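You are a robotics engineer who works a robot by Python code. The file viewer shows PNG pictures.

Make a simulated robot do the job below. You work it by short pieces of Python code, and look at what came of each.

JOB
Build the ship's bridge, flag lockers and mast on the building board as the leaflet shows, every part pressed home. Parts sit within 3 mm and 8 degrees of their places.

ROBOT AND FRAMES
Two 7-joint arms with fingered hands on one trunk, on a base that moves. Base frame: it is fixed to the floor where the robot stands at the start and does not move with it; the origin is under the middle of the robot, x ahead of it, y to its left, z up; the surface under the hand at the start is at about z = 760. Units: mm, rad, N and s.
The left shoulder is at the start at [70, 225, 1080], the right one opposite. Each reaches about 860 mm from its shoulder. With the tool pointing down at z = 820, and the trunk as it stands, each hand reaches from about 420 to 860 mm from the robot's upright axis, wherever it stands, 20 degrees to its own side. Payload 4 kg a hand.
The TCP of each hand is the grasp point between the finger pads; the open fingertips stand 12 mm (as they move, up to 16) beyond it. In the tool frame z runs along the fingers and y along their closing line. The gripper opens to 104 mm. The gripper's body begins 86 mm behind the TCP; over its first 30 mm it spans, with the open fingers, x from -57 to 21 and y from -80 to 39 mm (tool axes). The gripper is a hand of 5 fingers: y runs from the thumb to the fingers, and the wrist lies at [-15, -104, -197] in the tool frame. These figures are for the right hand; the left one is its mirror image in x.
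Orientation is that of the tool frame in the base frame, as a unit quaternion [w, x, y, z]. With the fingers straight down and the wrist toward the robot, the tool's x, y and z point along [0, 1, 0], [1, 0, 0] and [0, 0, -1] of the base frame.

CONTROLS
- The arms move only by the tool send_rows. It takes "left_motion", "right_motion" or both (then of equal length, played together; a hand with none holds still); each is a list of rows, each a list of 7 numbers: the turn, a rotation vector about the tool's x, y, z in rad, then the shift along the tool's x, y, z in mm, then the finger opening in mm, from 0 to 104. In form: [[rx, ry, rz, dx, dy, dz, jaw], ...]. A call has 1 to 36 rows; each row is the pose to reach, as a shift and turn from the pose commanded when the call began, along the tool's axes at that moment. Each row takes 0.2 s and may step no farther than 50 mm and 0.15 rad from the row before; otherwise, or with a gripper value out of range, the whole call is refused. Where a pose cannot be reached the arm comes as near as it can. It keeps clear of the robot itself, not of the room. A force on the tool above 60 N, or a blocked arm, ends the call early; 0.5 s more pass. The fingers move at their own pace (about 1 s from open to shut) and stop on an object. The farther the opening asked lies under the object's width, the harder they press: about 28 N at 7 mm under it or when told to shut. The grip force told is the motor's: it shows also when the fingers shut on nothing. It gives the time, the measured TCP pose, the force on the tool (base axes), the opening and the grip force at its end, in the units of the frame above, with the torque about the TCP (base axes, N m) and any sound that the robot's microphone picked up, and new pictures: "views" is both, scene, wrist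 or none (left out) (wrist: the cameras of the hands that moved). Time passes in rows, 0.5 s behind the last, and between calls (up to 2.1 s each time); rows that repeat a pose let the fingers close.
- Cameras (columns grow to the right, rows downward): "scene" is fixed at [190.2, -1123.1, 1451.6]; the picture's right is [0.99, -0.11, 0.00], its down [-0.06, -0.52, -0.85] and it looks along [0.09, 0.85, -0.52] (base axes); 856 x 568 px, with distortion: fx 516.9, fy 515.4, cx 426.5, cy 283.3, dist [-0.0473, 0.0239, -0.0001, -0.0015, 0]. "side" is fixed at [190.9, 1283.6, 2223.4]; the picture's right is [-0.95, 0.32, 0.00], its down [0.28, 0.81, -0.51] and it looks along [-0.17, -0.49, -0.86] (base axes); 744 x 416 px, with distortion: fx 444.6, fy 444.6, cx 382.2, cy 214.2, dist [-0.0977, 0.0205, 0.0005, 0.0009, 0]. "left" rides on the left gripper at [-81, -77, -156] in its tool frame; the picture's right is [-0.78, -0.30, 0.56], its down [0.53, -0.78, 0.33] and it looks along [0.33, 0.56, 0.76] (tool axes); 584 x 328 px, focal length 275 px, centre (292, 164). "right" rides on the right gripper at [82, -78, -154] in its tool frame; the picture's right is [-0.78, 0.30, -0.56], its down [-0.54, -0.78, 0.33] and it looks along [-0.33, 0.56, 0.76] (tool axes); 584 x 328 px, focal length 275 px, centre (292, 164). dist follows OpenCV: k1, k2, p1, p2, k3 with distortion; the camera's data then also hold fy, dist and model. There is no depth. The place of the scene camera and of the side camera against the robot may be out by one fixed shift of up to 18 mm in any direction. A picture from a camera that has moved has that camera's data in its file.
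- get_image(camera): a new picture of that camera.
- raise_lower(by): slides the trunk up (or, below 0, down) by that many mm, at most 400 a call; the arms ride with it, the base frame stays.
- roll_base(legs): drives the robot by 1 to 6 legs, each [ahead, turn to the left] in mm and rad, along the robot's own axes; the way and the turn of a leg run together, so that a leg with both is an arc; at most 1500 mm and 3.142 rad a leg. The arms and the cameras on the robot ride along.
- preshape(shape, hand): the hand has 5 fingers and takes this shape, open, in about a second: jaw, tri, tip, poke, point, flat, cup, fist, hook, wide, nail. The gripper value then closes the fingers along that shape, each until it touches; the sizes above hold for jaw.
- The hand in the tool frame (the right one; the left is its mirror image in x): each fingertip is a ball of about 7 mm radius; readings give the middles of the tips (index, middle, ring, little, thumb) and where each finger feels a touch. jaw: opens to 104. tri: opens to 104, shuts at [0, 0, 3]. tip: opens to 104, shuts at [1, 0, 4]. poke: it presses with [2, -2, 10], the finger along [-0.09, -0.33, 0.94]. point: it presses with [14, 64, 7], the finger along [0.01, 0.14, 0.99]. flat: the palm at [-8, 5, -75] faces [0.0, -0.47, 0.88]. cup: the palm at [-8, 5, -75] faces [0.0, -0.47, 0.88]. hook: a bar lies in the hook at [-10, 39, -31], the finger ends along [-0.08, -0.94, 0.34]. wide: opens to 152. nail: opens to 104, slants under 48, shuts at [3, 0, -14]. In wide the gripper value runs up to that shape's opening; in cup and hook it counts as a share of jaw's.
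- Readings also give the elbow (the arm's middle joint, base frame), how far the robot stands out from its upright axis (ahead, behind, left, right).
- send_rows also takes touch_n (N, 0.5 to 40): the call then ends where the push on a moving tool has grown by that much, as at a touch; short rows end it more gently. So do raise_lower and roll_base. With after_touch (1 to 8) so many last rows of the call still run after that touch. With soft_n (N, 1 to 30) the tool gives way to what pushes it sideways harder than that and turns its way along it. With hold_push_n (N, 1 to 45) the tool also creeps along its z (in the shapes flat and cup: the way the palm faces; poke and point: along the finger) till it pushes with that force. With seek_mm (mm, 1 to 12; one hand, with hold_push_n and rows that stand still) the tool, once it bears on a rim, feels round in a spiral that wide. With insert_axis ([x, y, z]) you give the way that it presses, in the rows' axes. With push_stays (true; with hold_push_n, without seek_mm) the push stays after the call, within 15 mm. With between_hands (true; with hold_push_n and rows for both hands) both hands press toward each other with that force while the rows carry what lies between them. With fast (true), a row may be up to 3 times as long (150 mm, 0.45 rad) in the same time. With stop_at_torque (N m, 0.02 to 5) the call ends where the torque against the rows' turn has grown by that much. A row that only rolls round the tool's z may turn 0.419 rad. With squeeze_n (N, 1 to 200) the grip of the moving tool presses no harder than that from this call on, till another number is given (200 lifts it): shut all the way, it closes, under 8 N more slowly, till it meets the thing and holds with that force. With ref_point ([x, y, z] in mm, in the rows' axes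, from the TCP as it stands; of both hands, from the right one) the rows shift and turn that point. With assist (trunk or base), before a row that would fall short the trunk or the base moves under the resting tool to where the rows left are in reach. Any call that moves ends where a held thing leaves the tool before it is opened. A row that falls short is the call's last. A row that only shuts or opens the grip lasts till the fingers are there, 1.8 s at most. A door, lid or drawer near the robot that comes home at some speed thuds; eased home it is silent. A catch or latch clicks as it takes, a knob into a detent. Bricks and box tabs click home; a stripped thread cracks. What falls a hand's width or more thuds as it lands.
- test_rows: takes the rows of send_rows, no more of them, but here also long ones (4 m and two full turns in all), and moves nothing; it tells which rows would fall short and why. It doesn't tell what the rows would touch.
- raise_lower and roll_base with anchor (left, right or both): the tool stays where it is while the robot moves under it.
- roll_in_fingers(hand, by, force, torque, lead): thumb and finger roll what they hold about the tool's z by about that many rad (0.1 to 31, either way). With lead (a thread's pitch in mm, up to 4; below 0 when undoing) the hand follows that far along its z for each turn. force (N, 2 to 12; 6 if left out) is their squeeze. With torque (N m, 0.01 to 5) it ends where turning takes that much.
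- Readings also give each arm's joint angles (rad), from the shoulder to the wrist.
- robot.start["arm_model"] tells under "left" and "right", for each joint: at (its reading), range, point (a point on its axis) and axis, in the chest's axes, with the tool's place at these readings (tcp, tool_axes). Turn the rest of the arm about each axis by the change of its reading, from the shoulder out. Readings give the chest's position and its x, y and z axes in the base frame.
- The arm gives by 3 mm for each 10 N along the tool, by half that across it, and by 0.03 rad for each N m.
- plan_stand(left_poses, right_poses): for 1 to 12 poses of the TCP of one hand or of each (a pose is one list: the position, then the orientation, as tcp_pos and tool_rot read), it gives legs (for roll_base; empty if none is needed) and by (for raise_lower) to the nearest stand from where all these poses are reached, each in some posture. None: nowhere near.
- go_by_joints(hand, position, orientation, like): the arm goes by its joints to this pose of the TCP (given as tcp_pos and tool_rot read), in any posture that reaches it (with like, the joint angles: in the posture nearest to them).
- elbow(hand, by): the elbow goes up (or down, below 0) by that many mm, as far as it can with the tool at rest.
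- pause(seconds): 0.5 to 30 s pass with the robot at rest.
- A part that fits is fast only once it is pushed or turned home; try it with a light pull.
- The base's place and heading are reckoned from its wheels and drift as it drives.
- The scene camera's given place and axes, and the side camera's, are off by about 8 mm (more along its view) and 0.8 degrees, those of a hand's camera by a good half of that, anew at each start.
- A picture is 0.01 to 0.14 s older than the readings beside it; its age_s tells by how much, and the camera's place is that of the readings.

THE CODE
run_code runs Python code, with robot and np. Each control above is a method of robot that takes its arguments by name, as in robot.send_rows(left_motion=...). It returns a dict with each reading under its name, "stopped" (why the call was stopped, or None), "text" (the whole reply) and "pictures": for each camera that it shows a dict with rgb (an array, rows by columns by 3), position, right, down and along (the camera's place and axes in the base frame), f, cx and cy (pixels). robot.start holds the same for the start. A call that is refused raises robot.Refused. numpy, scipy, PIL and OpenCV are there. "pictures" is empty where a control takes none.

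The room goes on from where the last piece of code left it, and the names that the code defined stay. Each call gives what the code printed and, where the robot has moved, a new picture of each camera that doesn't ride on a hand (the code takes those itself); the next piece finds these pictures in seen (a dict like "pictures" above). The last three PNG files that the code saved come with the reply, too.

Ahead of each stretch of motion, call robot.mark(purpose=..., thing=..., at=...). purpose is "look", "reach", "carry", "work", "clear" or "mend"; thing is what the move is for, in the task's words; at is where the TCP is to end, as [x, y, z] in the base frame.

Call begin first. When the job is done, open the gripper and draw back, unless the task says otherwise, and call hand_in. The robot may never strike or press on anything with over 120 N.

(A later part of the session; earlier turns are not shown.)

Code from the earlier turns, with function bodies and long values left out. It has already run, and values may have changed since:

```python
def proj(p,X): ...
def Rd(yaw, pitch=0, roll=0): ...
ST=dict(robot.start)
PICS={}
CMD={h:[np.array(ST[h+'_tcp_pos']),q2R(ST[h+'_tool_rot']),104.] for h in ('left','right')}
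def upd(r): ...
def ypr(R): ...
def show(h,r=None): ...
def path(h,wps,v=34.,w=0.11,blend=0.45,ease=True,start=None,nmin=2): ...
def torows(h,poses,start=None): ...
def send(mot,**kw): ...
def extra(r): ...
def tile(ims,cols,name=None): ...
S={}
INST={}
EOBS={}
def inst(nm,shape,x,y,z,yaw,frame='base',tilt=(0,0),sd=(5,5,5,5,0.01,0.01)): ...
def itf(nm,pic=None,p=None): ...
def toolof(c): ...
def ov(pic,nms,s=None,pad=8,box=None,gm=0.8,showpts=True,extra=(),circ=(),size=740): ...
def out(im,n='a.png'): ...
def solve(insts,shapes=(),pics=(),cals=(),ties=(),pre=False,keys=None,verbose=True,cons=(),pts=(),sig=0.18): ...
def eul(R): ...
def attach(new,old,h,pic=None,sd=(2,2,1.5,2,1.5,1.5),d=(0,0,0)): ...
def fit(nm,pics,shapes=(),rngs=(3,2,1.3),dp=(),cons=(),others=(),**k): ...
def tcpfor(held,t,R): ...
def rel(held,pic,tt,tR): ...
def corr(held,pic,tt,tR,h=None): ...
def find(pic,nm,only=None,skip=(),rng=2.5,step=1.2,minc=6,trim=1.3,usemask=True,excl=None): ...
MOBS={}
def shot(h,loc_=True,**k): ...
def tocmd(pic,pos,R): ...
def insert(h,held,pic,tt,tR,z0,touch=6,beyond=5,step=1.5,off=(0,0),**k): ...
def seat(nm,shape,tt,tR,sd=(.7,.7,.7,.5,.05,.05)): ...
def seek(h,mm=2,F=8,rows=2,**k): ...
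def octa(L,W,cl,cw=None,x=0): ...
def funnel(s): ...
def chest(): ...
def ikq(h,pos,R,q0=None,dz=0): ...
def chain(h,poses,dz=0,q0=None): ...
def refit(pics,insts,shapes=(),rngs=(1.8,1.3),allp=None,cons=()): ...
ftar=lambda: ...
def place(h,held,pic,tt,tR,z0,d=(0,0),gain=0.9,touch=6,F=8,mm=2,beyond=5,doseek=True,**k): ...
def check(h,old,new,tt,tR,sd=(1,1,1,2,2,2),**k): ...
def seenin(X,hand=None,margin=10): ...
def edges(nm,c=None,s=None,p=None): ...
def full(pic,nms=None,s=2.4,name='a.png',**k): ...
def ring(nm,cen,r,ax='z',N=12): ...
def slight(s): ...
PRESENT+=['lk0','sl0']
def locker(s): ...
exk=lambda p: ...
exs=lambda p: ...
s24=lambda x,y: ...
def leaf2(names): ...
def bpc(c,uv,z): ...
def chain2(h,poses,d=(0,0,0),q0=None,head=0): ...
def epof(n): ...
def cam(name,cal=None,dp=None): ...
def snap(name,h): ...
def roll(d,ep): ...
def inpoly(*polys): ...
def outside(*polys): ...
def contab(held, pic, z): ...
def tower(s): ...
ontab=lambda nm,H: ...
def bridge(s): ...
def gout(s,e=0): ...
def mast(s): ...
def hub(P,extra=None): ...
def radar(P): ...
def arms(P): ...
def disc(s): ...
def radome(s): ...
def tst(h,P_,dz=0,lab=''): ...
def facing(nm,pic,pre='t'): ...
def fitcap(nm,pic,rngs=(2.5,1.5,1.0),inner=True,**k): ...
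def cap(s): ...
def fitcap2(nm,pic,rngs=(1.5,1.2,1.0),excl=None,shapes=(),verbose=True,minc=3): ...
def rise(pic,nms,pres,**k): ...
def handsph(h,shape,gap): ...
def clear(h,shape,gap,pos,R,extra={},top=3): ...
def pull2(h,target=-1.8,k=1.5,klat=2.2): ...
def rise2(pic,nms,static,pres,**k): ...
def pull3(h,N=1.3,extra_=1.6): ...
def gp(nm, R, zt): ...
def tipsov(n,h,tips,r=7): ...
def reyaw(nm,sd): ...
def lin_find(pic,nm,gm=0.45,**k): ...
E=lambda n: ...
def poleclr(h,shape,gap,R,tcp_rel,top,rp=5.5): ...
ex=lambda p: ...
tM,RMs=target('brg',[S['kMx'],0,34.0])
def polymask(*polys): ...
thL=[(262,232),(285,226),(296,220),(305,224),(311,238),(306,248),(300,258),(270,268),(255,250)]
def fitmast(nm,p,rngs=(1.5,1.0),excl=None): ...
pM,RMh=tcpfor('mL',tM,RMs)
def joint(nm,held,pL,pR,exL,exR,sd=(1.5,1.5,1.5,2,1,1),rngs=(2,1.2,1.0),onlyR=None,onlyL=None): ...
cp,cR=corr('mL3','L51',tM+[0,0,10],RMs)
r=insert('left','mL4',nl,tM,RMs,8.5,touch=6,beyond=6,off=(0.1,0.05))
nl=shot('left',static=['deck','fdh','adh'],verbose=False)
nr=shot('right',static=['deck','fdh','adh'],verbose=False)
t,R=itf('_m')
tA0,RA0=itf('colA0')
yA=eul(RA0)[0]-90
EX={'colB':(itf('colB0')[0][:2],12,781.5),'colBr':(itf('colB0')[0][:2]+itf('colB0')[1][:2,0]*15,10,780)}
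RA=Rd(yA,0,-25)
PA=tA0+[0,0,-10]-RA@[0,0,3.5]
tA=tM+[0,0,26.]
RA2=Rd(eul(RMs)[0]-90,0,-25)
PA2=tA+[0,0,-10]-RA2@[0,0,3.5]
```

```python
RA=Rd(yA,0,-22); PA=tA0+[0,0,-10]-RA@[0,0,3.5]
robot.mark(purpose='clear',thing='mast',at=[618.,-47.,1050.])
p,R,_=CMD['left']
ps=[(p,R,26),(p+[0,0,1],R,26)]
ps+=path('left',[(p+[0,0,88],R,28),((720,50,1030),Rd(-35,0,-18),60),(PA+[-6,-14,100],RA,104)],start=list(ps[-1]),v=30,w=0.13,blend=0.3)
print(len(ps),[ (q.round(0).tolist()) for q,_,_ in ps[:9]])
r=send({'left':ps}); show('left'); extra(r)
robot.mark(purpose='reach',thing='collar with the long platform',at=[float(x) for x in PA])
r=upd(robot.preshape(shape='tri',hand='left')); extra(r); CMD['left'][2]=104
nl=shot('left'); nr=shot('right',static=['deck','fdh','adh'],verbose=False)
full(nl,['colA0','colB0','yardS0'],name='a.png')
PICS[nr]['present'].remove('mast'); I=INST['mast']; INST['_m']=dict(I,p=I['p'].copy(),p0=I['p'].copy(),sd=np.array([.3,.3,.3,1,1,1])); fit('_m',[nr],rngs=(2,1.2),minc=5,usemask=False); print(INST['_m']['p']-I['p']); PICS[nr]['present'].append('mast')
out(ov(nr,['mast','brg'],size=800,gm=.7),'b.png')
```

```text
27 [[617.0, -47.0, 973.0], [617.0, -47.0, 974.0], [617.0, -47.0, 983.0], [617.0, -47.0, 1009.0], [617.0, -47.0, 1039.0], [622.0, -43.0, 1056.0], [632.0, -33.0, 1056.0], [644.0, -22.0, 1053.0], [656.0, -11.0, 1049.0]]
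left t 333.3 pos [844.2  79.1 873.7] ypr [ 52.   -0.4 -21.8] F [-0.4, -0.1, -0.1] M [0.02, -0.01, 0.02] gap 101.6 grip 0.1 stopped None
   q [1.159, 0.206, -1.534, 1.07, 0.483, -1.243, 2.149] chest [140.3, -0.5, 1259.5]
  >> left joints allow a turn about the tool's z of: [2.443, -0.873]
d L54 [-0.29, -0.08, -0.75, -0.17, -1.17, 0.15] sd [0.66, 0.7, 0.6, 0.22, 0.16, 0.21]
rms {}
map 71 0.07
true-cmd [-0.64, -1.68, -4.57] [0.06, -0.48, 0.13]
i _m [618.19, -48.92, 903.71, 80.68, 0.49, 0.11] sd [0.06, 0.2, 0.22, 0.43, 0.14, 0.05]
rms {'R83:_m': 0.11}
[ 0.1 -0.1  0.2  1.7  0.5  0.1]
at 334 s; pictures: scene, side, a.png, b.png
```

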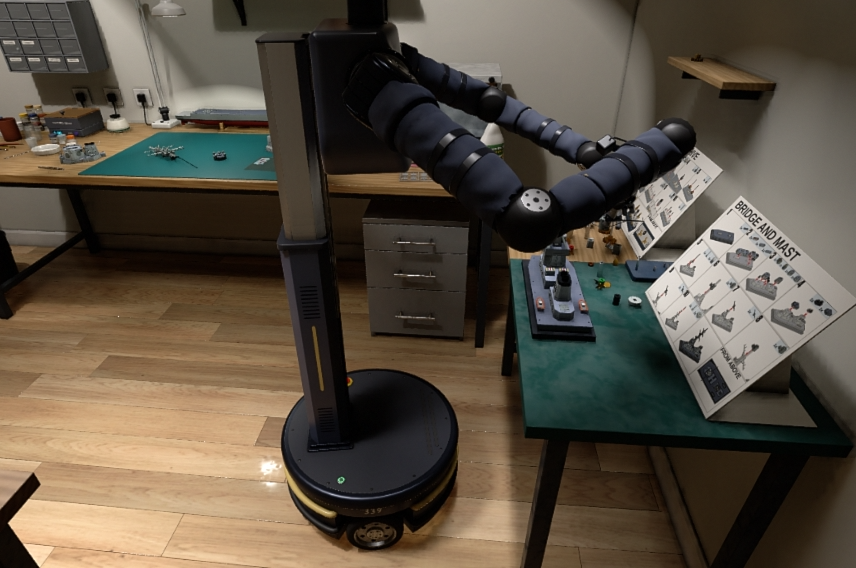

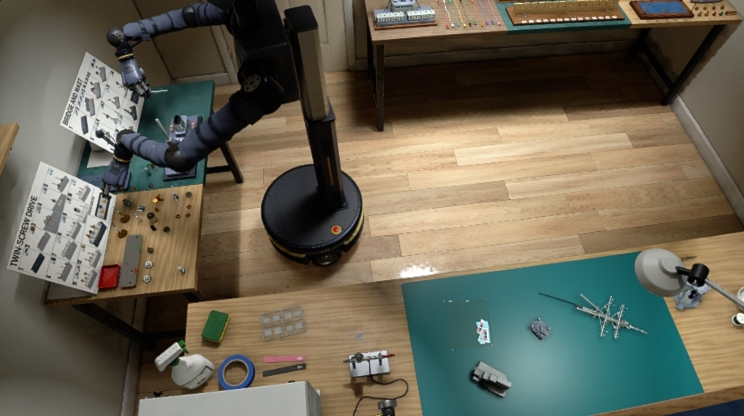

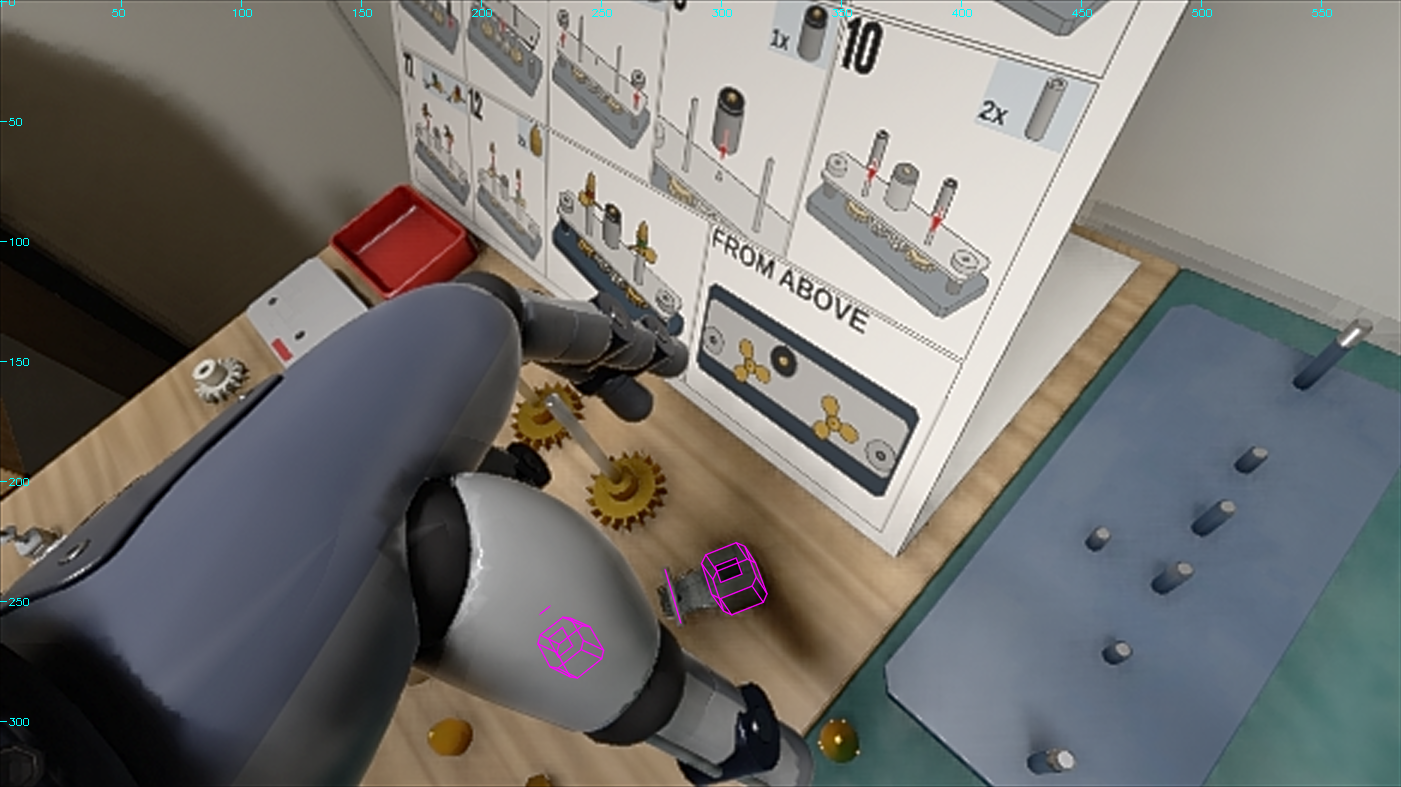

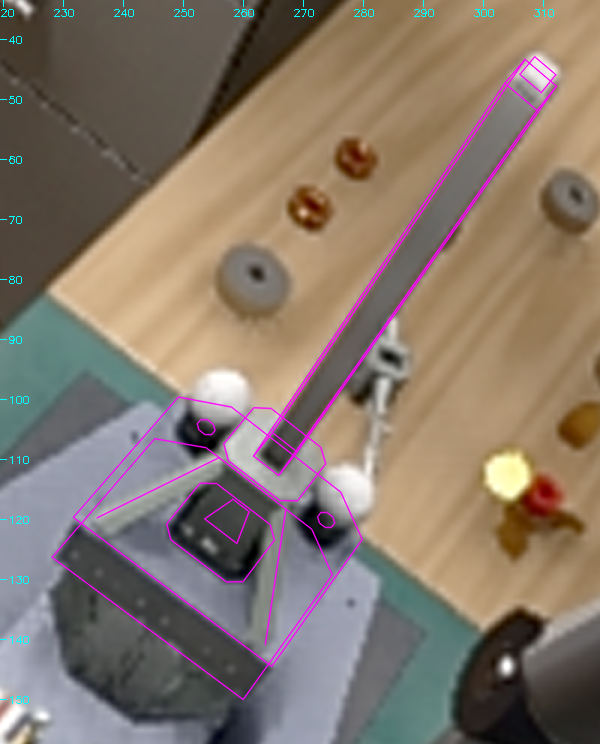

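```python
I=INST['colA0']; INST['colA0l']=dict(I,p=I['p'].copy(),p0=I['p'].copy(),sd=np.array([1,1,.3,1.5,.1,.1]))
fit('colA0l',['L54'],rngs=(1.5,1.0),minc=4); print(INST['colA0l']['p']-I['p'])
tA0,RA0=itf('colA0l'); yA=eul(RA0)[0]-90; RA=Rd(yA,0,-22); PA=tA0+[0,0,-10]-RA@[0,0,3.5]
cl,cRl=tocmd('L54',PA,RA)
ps=path('left',[(cl+[-6,-12,60],cRl,44),(cl+[-1,-2,24],cRl,34)],v=13); print(len(ps),[clear('left','tri',j/2+7.5,q-(cl-PA),R,EX,top=1) for q,R,j in ps])
r=send({'left':ps}); show('left'); extra(r)
nl=shot('left'); fit('colA0l',['L54',nl],rngs=(1.5,1.0),minc=4); print(INST['colA0l']['p']-I['p'],ST['left_fingertips'])
full(nl,['colA0l'],name='a.png'); out(ov(nl,['colA0l'],size=700,gm=.5,pad=25),'b.png')
```

```text
i colA0l [852.26, 90.94, 785.49, 141.37, -0.01, 0.05] sd [0.06, 0.09, 0.28, 0.38, 0.09, 0.09]
rms {'L54:colA0l': 0.21}
[ 0.2  0.   0.1 -0.4 -0.   0. ]
8 [[('shaft2', 27.4)], [('shaft2', 24.5)], [('shaft2', 22.6)], [('shaft2', 20.0)], [('shaft2', 18.1)], [('shaft2', 16.3)], [('shaft2', 14.6)], [('shaft2', 13.9)]]
left t 336.3 pos [850.   89.8 805.3] ypr [ 51.4  -0.2 -22.2] F [0.7, 0.0, 0.3] M [-0.02, -0.01, 0.02] gap 34.3 grip 0.1 stopped None
   q [1.066, 0.136, -1.574, 0.841, 0.421, -1.047, 2.169] chest [140.3, -0.5, 1260.3]
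  >> left joints allow a turn about the tool's z of: [2.094, -0.524]
d L55 [1.16, -0.33, 0.13, -0.73, 0.1, -1.33] sd [0.68, 0.71, 0.61, 0.2, 0.13, 0.19]
rms {}
map 45 0.08
true-cmd [-1.28, -3.36, -4.11] [-0.0, -0.74, -0.06]
i colA0l [852.14, 91.05, 785.34, 142.55, 0.07, 0.07] sd [0.05, 0.08, 0.25, 0.24, 0.08, 0.09]
rms {'L54:colA0l': 0.21, 'L55:colA0l': 0.28}
[ 0.1  0.1 -0.   0.8  0.1  0.1] [[-9.8, 24.0, 4.3], [8.4, 23.8, 4.1], [25.2, -6.2, -56.1], [35.6, -8.5, -61.7], [-0.1, -24.4, 2.4]]
at 336 s; pictures: scene, side, a.png, b.png
```

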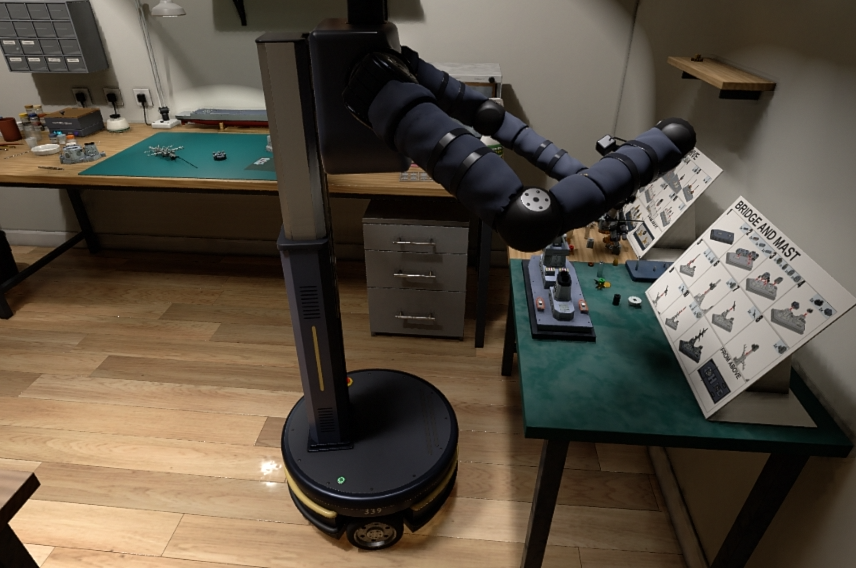

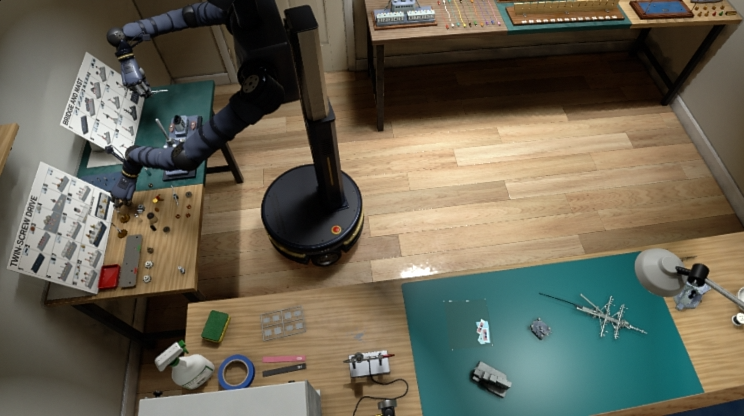

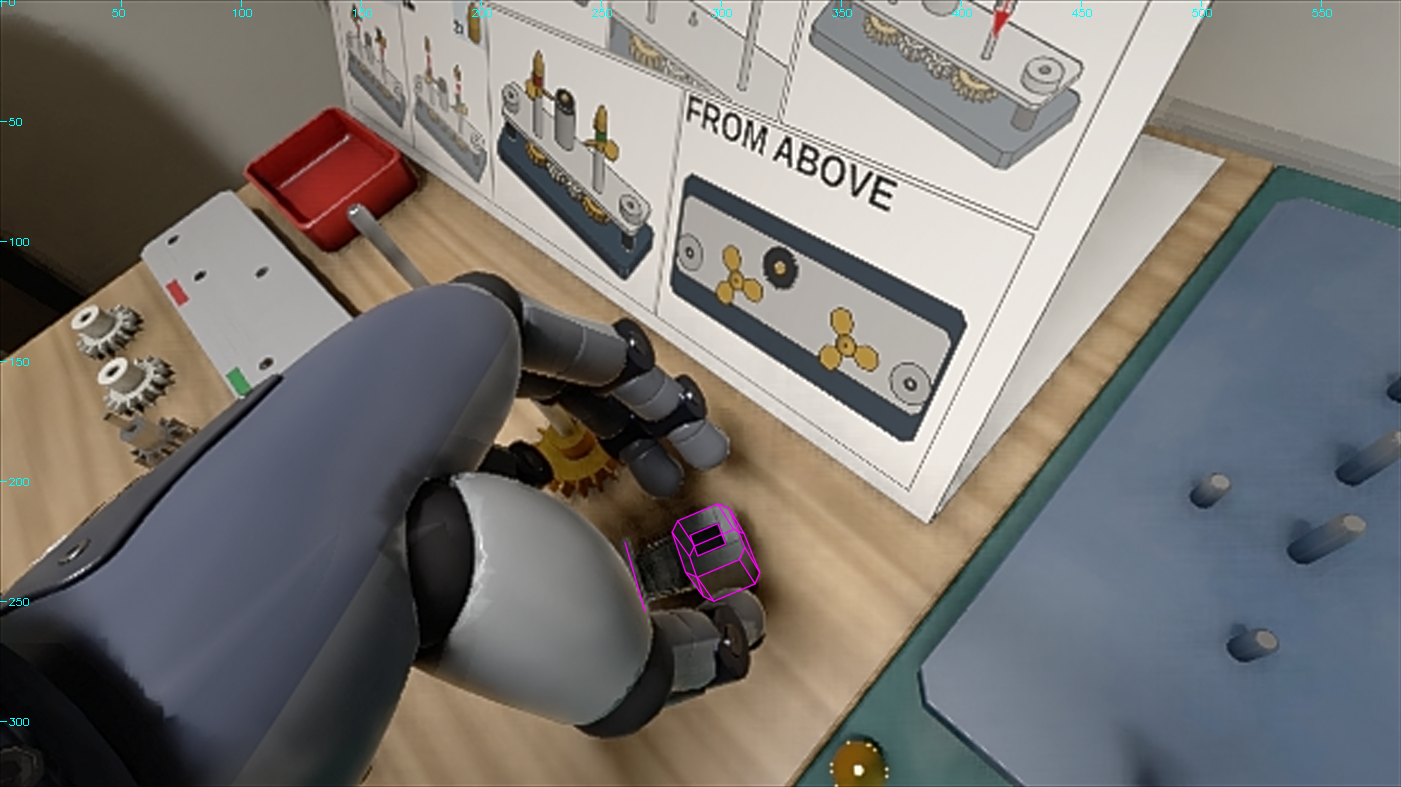

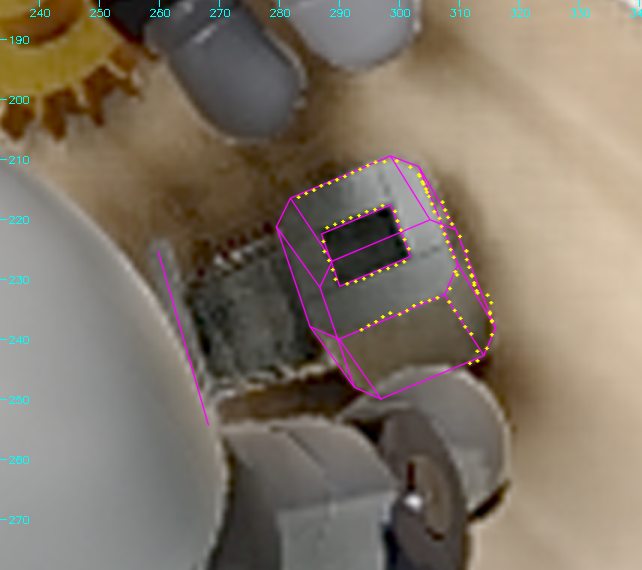

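```python
tA0,RA0=itf('colA0l'); yA=eul(RA0)[0]-90-0.3; RA=Rd(yA,0,-22); PA=tA0+[0,0,-10]-RA@[-0.2,0,3.5]
robot.mark(purpose='reach',thing='collar with the long platform',at=[float(x) for x in PA])
cl,cRl=tocmd(nl,PA,RA)
r=send({'left':path('left',[(cl+[0,0,12],cRl,34),(cl,cRl,34)],v=5)},touch_n=3); show('left'); extra(r); print(r.get('left_touch'))
nl=shot('left'); I=INST['colA0l']; INST['_z']=dict(I,p=I['p'].copy(),p0=I['p'].copy(),sd=np.array([1,1,.3,1,.1,.1]))
fit('_z',[nl],rngs=(1.5,1.0),minc=4); dd=INST['_z']['p']-I['p']; err=RA.T@(toolof(cam(nl))[0]-PA-dd[:3]); print(dd,'tcp err in tool axes',err,ypr(toolof(cam(nl))[1])-ypr(RA))
if not r['stopped'] and np.abs(err).max()<3:
    cl=cl-RA@(err*0.7)
    r=send({'left':[(cl,cRl,34),(cl,cRl,0),(cl,cRl,0),(cl,cRl,0)]},squeeze_n=12); show('left'); extra(r); print(ST['left_fingertips'],r.get('left_touch'))
    nl=shot('left'); attach('aL','_z','left',nl,sd=(1.5,1.5,.4,4,2,2))
out(ov(nl,['aL'],size=700,gm=.5,pad=25),'b.png')
```

```text
left t 338.0 pos [852.   92.5 779.3] ypr [ 52.    0.2 -22. ] F [0.3, 0.1, -0.1] M [0.01, 0.0, -0.03] gap 34.2 grip 0.0 stopped None
   q [1.03, 0.08, -1.573, 0.709, 0.398, -0.977, 2.168] chest [140.3, -0.6, 1260.2]
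  >> left joints allow a turn about the tool's z of: [1.92, -0.349]
None
d L56 [0.96, -0.18, 0.06, -0.66, 0.89, -0.74] sd [0.68, 0.7, 0.6, 0.19, 0.11, 0.2]
rms {}
map 36 0.1
true-cmd [-0.71, -3.67, -4.5] [-0.36, -0.64, -0.07]
i _z [852.17, 90.97, 785.45, 142.31, 0.11, 0.11] sd [0.06, 0.09, 0.25, 0.24, 0.08, 0.09]
rms {'L56:_z': 0.19}
[ 0.  -0.1  0.1 -0.2  0.   0. ] tcp err in tool axes [-0.3  0.1  0.6] [-0.4  0.1 -0. ]
left t 340.1 pos [852.5  92.6 779.7] ypr [ 52.4   0.1 -22. ] F [0.6, 0.3, 0.0] M [0.0, 0.03, -0.02] gap 13.8 grip 8.4 stopped None
   q [1.03, 0.075, -1.571, 0.702, 0.398, -0.983, 2.173] chest [140.4, -0.6, 1260.2]
  >> left joints allow a turn about the tool's z of: [1.92, -0.349]
[[-9.5, 14.0, 4.0], [9.3, 13.5, 3.1], [25.0, -5.6, -62.5], [35.9, -7.9, -67.7], [-1.2, -16.4, 3.9]] [[-6.7, 9.3, 2.8], [9.1, 8.2, 3.8], None, None, [0.3, -9.5, 2.7]]
d L57 [0.32, 0.62, -0.1, -1.01, 0.76, -0.71] sd [0.67, 0.68, 0.6, 0.19, 0.11, 0.19]
rms {}
map 37 0.08
true-cmd [-0.1, -3.72, -4.19] [0.12, -0.68, -0.06]
at 340 s; pictures: scene, side, b.png
```

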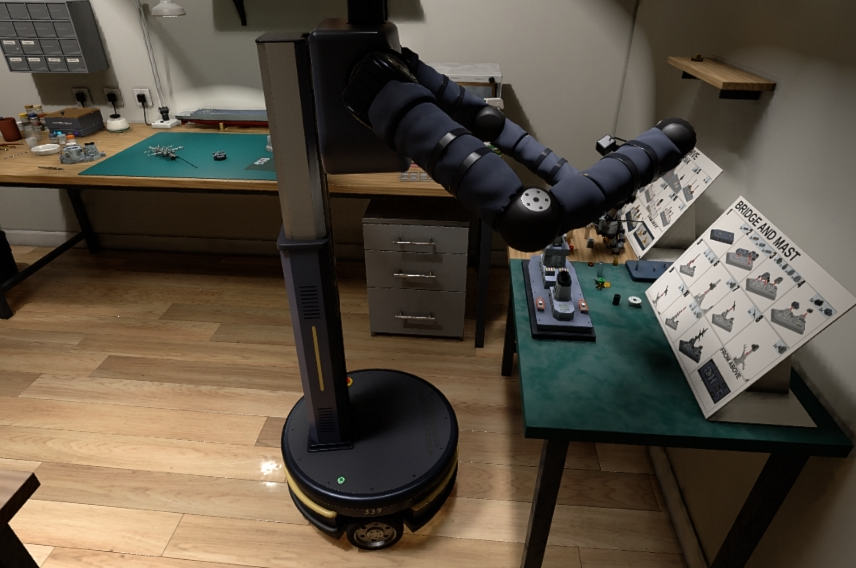

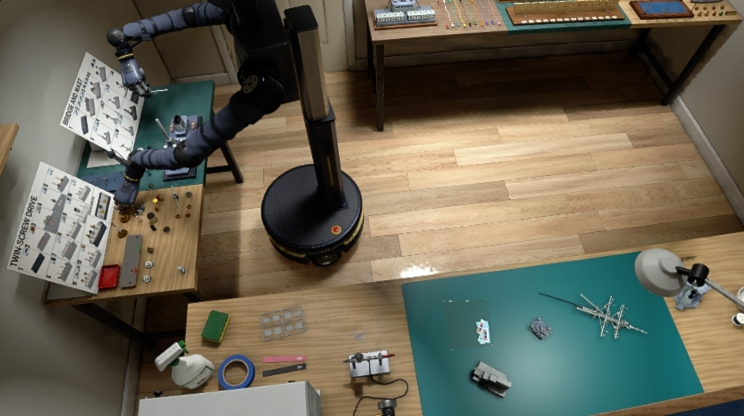

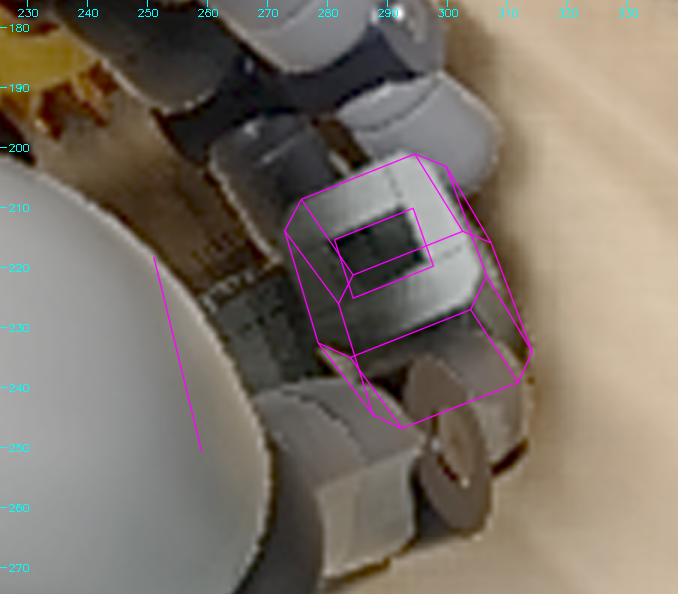

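```python
thA=[(255,243),(278,237),(292,234),(305,228),(311,232),(315,243),(314,255),(300,275),(255,275)]
def fithub(nm,p,poly_,rngs=(2,1.3,1.0),**k):
    for rg in rngs:
        lin_find(p,nm,gm=0.7,rng=rg,minc=5,usemask=False,excl=inpoly(poly_),**k); solve([nm],keys=[(p,nm)],verbose=rg==rngs[-1])
p0=INST['aL']['p'].copy(); fithub('aL','L57',thA,only=['t','h','s','f']); print(INST['aL']['p']-p0)
out(ov('L57',['aL'],size=700,gm=.5,pad=10),'b.png')
tip=tM+[0,0,S['pH']+S['qH']]
hA=tip+[0,0,26+9.]; pA,RAh=tcpfor('aL',hA,RMs); print(pA,ypr(RAh))
offL=np.array([-0.5,1.5,3.0]); pl0,Rl0,_=CMD['left']
wl=[(pl0+[-2,-5,40],Rl0,0),(pl0+[-14,-22,110],Rl0,0),((700,20,1075),Rd(10,0,-22),0),(pA+offL+[0,0,18],RAh,0),(pA+offL,RAh,0)]
pl=path('left',wl,v=28,w=0.1); print(len(pl),robot.test_rows(left_motion=torows('left',pl))['text'][:100],[clear('left','tri',14,q+[0,-3.7,-4.2],R,EX,top=1) for q,R,j in pl[:7]])
print([ (q.round(0).tolist()) for q,_,_ in pl])
```

```text
i aL [0.18, -2.45, 5.73, 94.92, -21.25, -0.94] sd [0.13, 0.14, 0.26, 0.26, 0.14, 0.37]
rms {'L57:aL': 0.17}
[ 0.5  0.8 -0.1  5.   0.6 -1.1]
[ 618.   -48.6 1045.8] [-15.6   0.8 -21.3]
20 every row is in reach
left fingertips at the last pose, as now bent (base frame): [[628.0, -60.0, 10 [[('shaft2', 15.7)], [('shaft2', 18.9)], [('shaft2', 26.5)], [('shaft2', 43.0)], [('shaft2', 62.0)], [('shaft2', 82.5)], [('shaft2', 104.8)]]
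[[851.0, 94.0, 791.0], [850.0, 92.0, 814.0], [847.0, 86.0, 840.0], [842.0, 80.0, 866.0], [835.0, 74.0, 890.0], [823.0, 68.0, 912.0], [807.0, 62.0, 933.0], [792.0, 56.0, 954.0], [776.0, 49.0, 975.0], [760.0, 43.0, 996.0], [744.0, 37.0, 1016.0], [729.0, 31.0, 1037.0], [713.0, 25.0, 1057.0], [696.0, 15.0, 1069.0], [679.0, 3.0, 1073.0], [661.0, -11.0, 1071.0], [644.0, -26.0, 1069.0], [626.0, -40.0, 1068.0], [618.0, -47.0, 1057.0], [618.0, -47.0, 1049.0]]
at 340 s; pictures: scene, side, b.png
```

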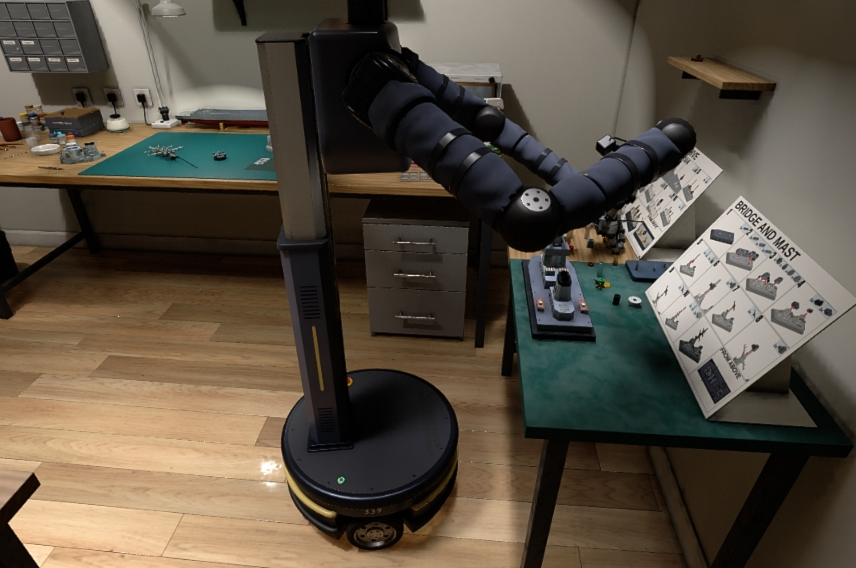

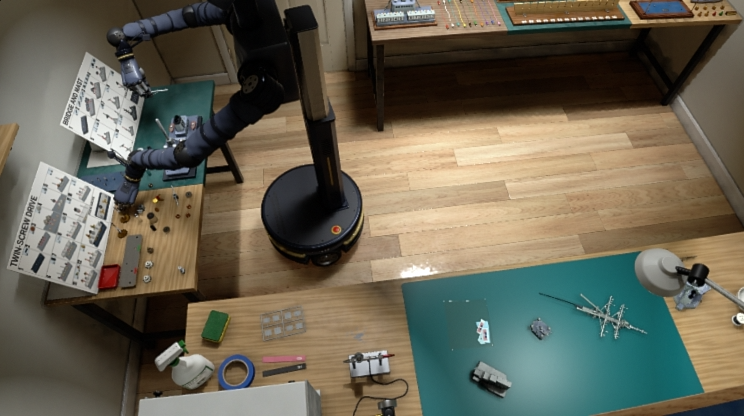

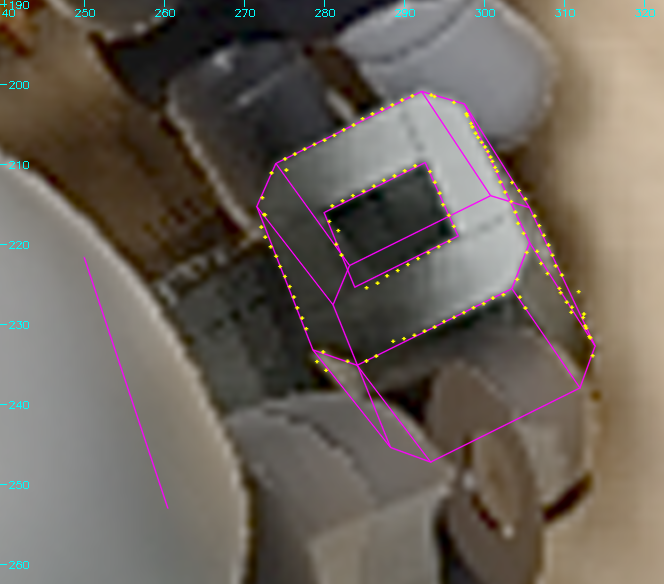

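```python
robot.mark(purpose='carry',thing='collar with the long platform',at=[float(x) for x in pA-[0,0,122.5]])
r=send({'left':pl}); show('left'); extra(r); print(ST['left_fingertips'],r.get('left_touch'))
def shots(held,hands=('left','right'),static=['deck','fdh','adh','tow','brg']):
    o=[]
    for h in hands:
        PRESENT.extend(held); n=shot(h,static=static,verbose=False)
        for x in held: PRESENT.remove(x); PICS[n]['present'].remove(x)
        print(n,'true-cmd',(toolof(cam(n))[0]-PICS[n]['cmd'][0]).round(2),'map',len(MOBS[n]),{k[1]:sum(len(v) for v in EOBS[k].values()) for k in EOBS if k[0]==n})
        o.append(n)
    return o
nl,nr=shots(['aL','yR'])
I=INST['aL']; INST['aL2']=dict(I,p=I['p'].copy(),p0=I['p'].copy(),sd=np.array([1,1,.5,3,2,2.])); fithub('aL2',nl,thA,only=['t','h','s','f'])
d,e=rel('aL2',nl,hA,RMs)
t,R=itf('aL2',cam(nl)); inst('_a','colA',*t,0); INST['_a']['p'][3:]=eul(R)
full(nl,['aL2','mast','brg','deck','fdh'],name='b.png')
tile([ov(nl,['aL2','mast'],size=660,gm=.6,pad=10),ov(nr,['_a','mast'],size=660,gm=.6,box=(280,0,360,80))],2,'a.png')
```

```text
left t 344.6 pos [ 618.1  -47.8 1047.2] ypr [-15.6   0.4 -21.6] F [0.0, 0.1, 0.8] M [0.03, -0.02, 0.01] gap 12.7 grip 8.2 stopped None
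   q [1.395, 0.524, -1.492, 2.049, 0.871, -1.129, 1.48] chest [139.9, -1.0, 1258.8]
  >> left joints allow a turn about the tool's z of: [0.698, -1.92]
[[-9.5, 14.0, 4.0], [8.9, 13.2, 4.9], [25.2, -4.1, -65.9], [36.8, -6.0, -69.4], [0.0, -16.1, 3.2]] [[-5.8, 8.5, 2.6], [7.7, 7.8, 3.8], None, None, [0.3, -10.9, 2.2]]
L58 true-cmd [-0.5 -0.8 -1.4] map 100 {'deck': 159, 'fdh': 144, 'adh': 119, 'tow': 20, 'brg': 146}
R84 true-cmd [ 2.8 -2.3  0.8] map 46 {'deck': 188, 'fdh': 87, 'adh': 141, 'tow': 54, 'brg': 97}
i aL2 [-0.11, -2.01, 5.71, 94.2, -20.16, -1.4] sd [0.14, 0.15, 0.28, 0.27, 0.15, 0.38]
rms {'L58:aL2': 0.12}
part - target (target axes): [0.91, 1.28, 1.39] yaw,pitch,roll [-0.68, 1.37, -0.23]
at 345 s; pictures: scene, side, b.png, a.png
```

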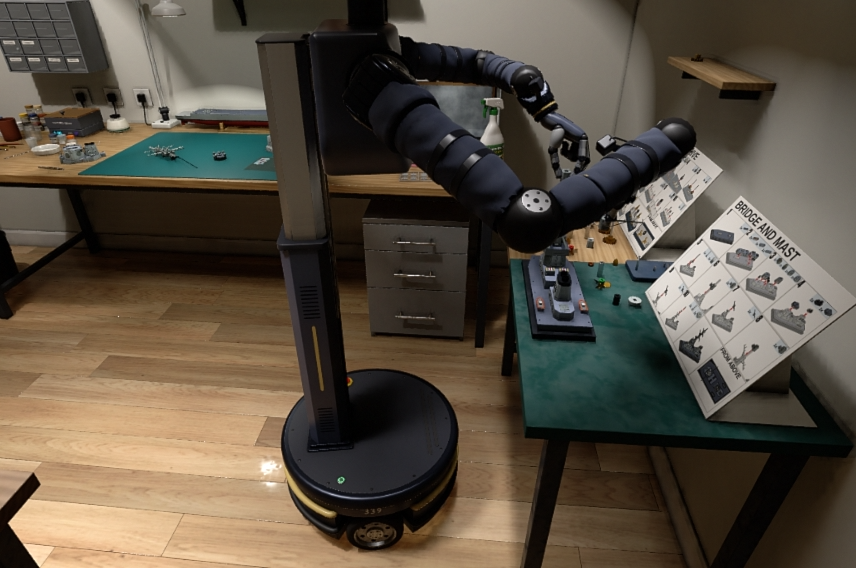

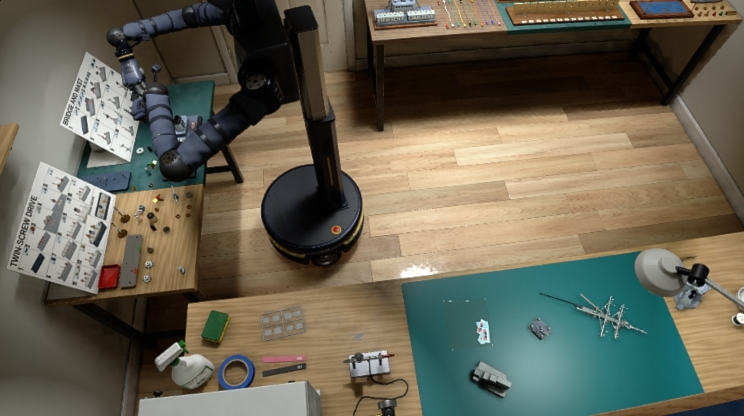

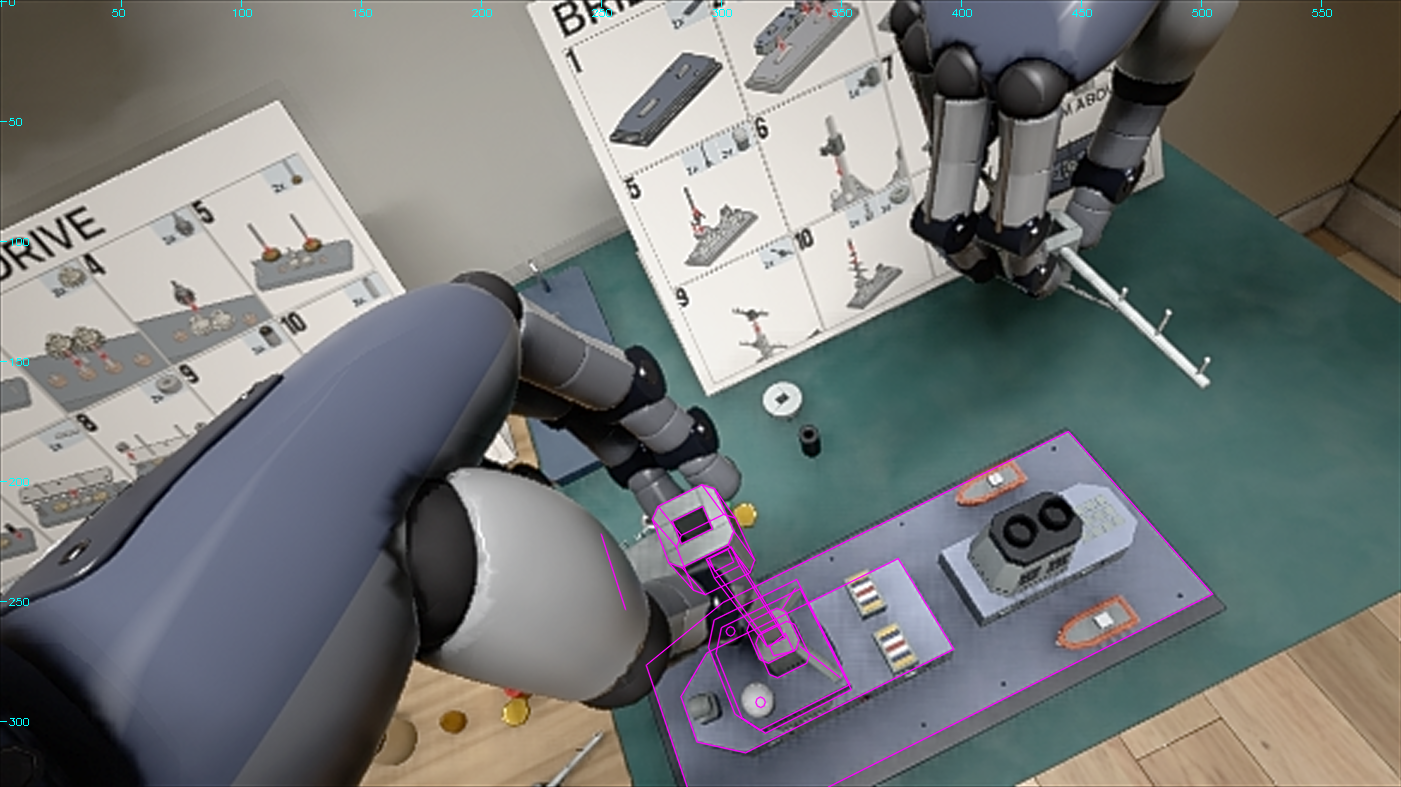

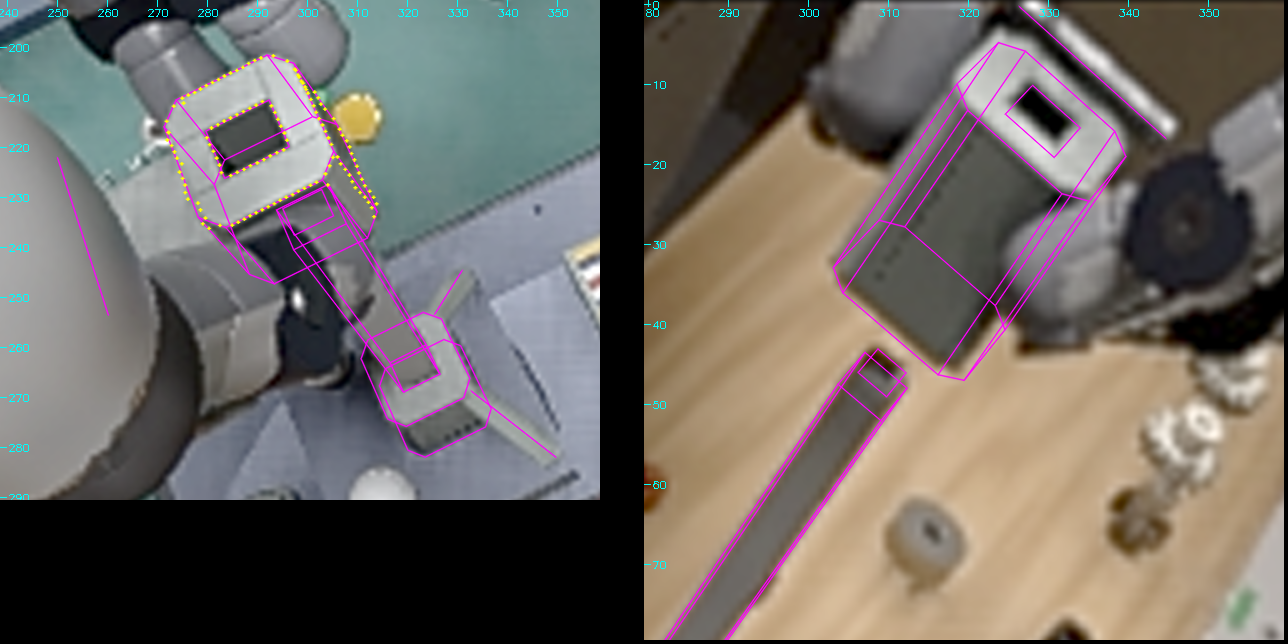

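```python
exR=inpoly([(323,28),(330,22),(340,20),(360,20),(360,50),(323,50)],[(295,0),(321,0),(317,12),(311,22),(295,22)])
joint('_a','aL2','L58','R84',inpoly(thA),exR,sd=(1.5,1.5,1.5,2,2,2),onlyL=['t','h','s','f'],onlyR=['t','h','s','f'])
I=INST['mast']; INST['_m']=dict(I,p=I['p'].copy(),p0=I['p'].copy(),sd=np.array([.3,.3,.2,.5,.15,.15]))
for p in('L58','R84'): PICS[p]['present']=[x for x in PICS[p]['present'] if x!='mast']
for rg in(1.5,1.0):
    find('R84','_m',rng=rg,minc=5,usemask=False); find('L58','_m',rng=rg,minc=5,usemask=False,excl=lambda p:(p[:,0]<316)&(p[:,1]<262))
    solve(['_m'],keys=[('L58','_m'),('R84','_m')],verbose=rg==1)
for p in('L58','R84'): PICS[p]['present'].append('mast')
t,R=itf('_m'); tipm=t+R[:,2]*113.5; print('tip',(RMs.T@(tipm-tip)).round(2))
t,R=itf('_a'); print('top',(RMs.T@(t-tip)).round(2),eul(RMs.T@R).round(2),'bottom',(RMs.T@(t-R[:,2]*26-tip)).round(2))
tile([ov('L58',['_a','_m'],size=660,gm=.6,pad=10),ov('R84',['_a','_m'],size=660,gm=.6,box=(290,0,350,60))],2,'a.png')
```

```text
i _a [616.6, -47.68, 1054.12, 78.03, 1.17, 1.08] sd [0.03, 0.03, 0.04, 0.21, 0.13, 0.15]
rms {'L58:_a': 0.17, 'R84:_a': 0.19}
moved [-0.4 -0.   0.7 -0.2 -0.2  1.3]
i _m [618.13, -49.06, 903.64, 79.45, -0.03, -0.05] sd [0.04, 0.04, 0.09, 0.3, 0.07, 0.04]
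rms {'L58:_m': 0.15, 'R84:_m': 0.07}
tip [-0.3 -0.   0.1]
top [ 0.8  1.6 37.1] [-0.9  1.2  1.1] bottom [ 0.3  2.1 11.1]
at 345 s; pictures: a.png
```

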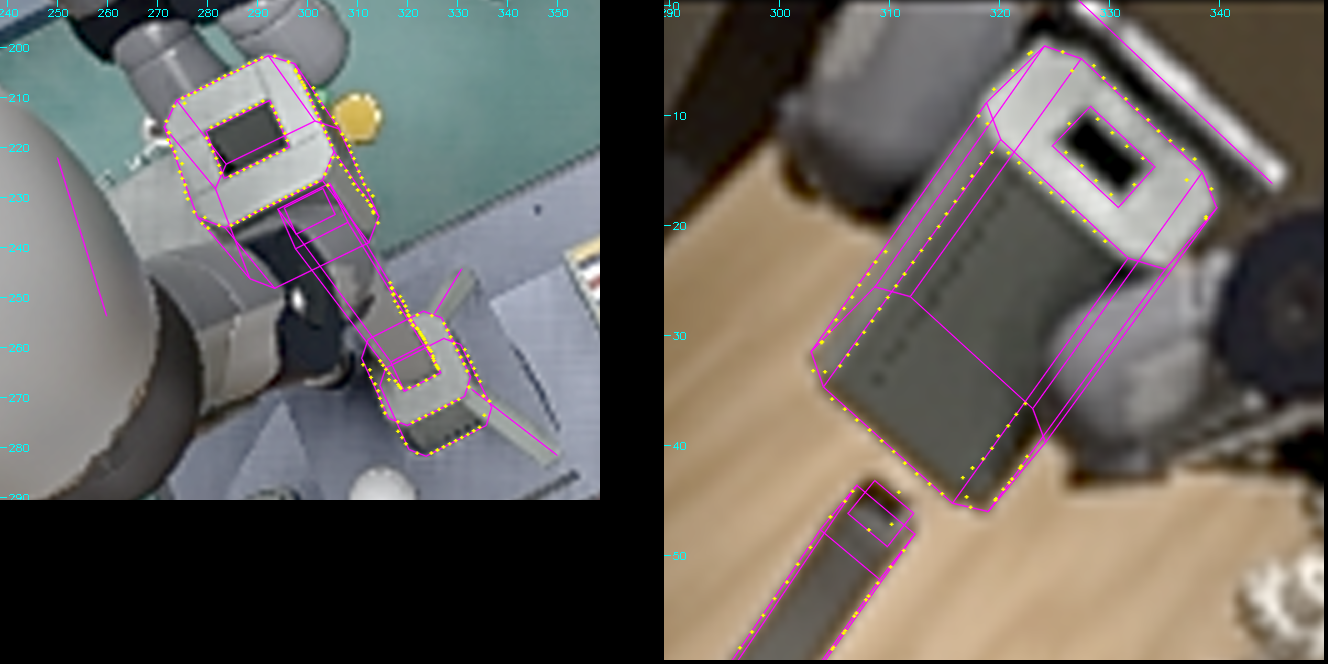

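```python
attach('aL3','_a','left','L58',sd=(.5,.5,.3,1,.7,.7))
robot.mark(purpose='carry',thing='collar with the long platform',at=[float(x) for x in pA-[0,0,122.5]])
cp,cR=corr('aL3','L58',tip+[0,0,26+3.],RMs)
r=send({'left':path('left',[(cp+[0,0,4],cR,0),(cp,cR,0)],v=4,w=0.02)},touch_n=2.5); show('left'); extra(r)
nl,nr=shots(['aL3','yR'])
def hubrel(nm,H,ref,Rr_=None):
    Rr_=RMs if Rr_ is None else Rr_; t,R=itf(nm); b=Rr_.T@(t-R[:,2]*H-ref); print('top',(Rr_.T@(t-ref)).round(2).tolist(),eul(Rr_.T@R).round(2).tolist(),'bottom',b.round(2).tolist()); return b
def shiftpoly(P,d): return [(x+d[0],y+d[1]) for x,y in P]
u0=proj(cam('R84'),itf('_a')[0])[0]
def exRf(nr,held,nl):
    d=proj(cam(nr),itf(held,cam(nl))[0])[0]-u0
    return inpoly(shiftpoly([(323,28),(330,22),(340,20),(360,20),(360,50),(323,50)],d),shiftpoly([(295,-10),(321,-10),(317,12),(311,22),(295,22)],d))
joint('_a','aL3',nl,nr,inpoly(thA),exRf(nr,'aL3',nl),sd=(1,1,1,1.5,1.5,1.5),onlyL=['t','h','s','f'],onlyR=['t','h','s','f'])
hubrel('_a',26,tip)
tile([ov(nl,['_a','mast'],size=660,gm=.6,pad=10),ov(nr,['_a','mast'],size=660,gm=.6,box=(285,5,345,65))],2,'a.png')
```

```text
left t 345.8 pos [ 618.7  -49.1 1037.7] ypr [-14.6   1.4 -20.6] F [-0.3, 0.8, -0.3] M [0.01, 0.02, 0.0] gap 12.7 grip 9.0 stopped None
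   q [1.377, 0.511, -1.506, 2.047, 0.812, -1.143, 1.504] chest [139.7, -0.8, 1258.8]
  >> left joints allow a turn about the tool's z of: [0.698, -1.92]
L59 true-cmd [ 0.3 -0.5 -2.7] map 99 {'deck': 157, 'fdh': 146, 'adh': 120, 'tow': 46, 'brg': 182}
R85 true-cmd [ 2.7 -2.1  0.7] map 46 {'deck': 187, 'fdh': 87, 'adh': 141, 'tow': 53, 'brg': 98}
i _a [618.85, -48.43, 1044.66, 79.74, 0.26, -0.14] sd [0.03, 0.03, 0.05, 0.22, 0.14, 0.15]
rms {'L59:_a': 0.15, 'R85:_a': 0.21}
moved [ 0.1  0.  -0.1  0.8 -0.  -0.1]
top [0.53, -0.7, 27.63] [0.79, 0.26, -0.15] bottom [0.41, -0.77, 1.63]
at 346 s; pictures: scene, side, a.png
```

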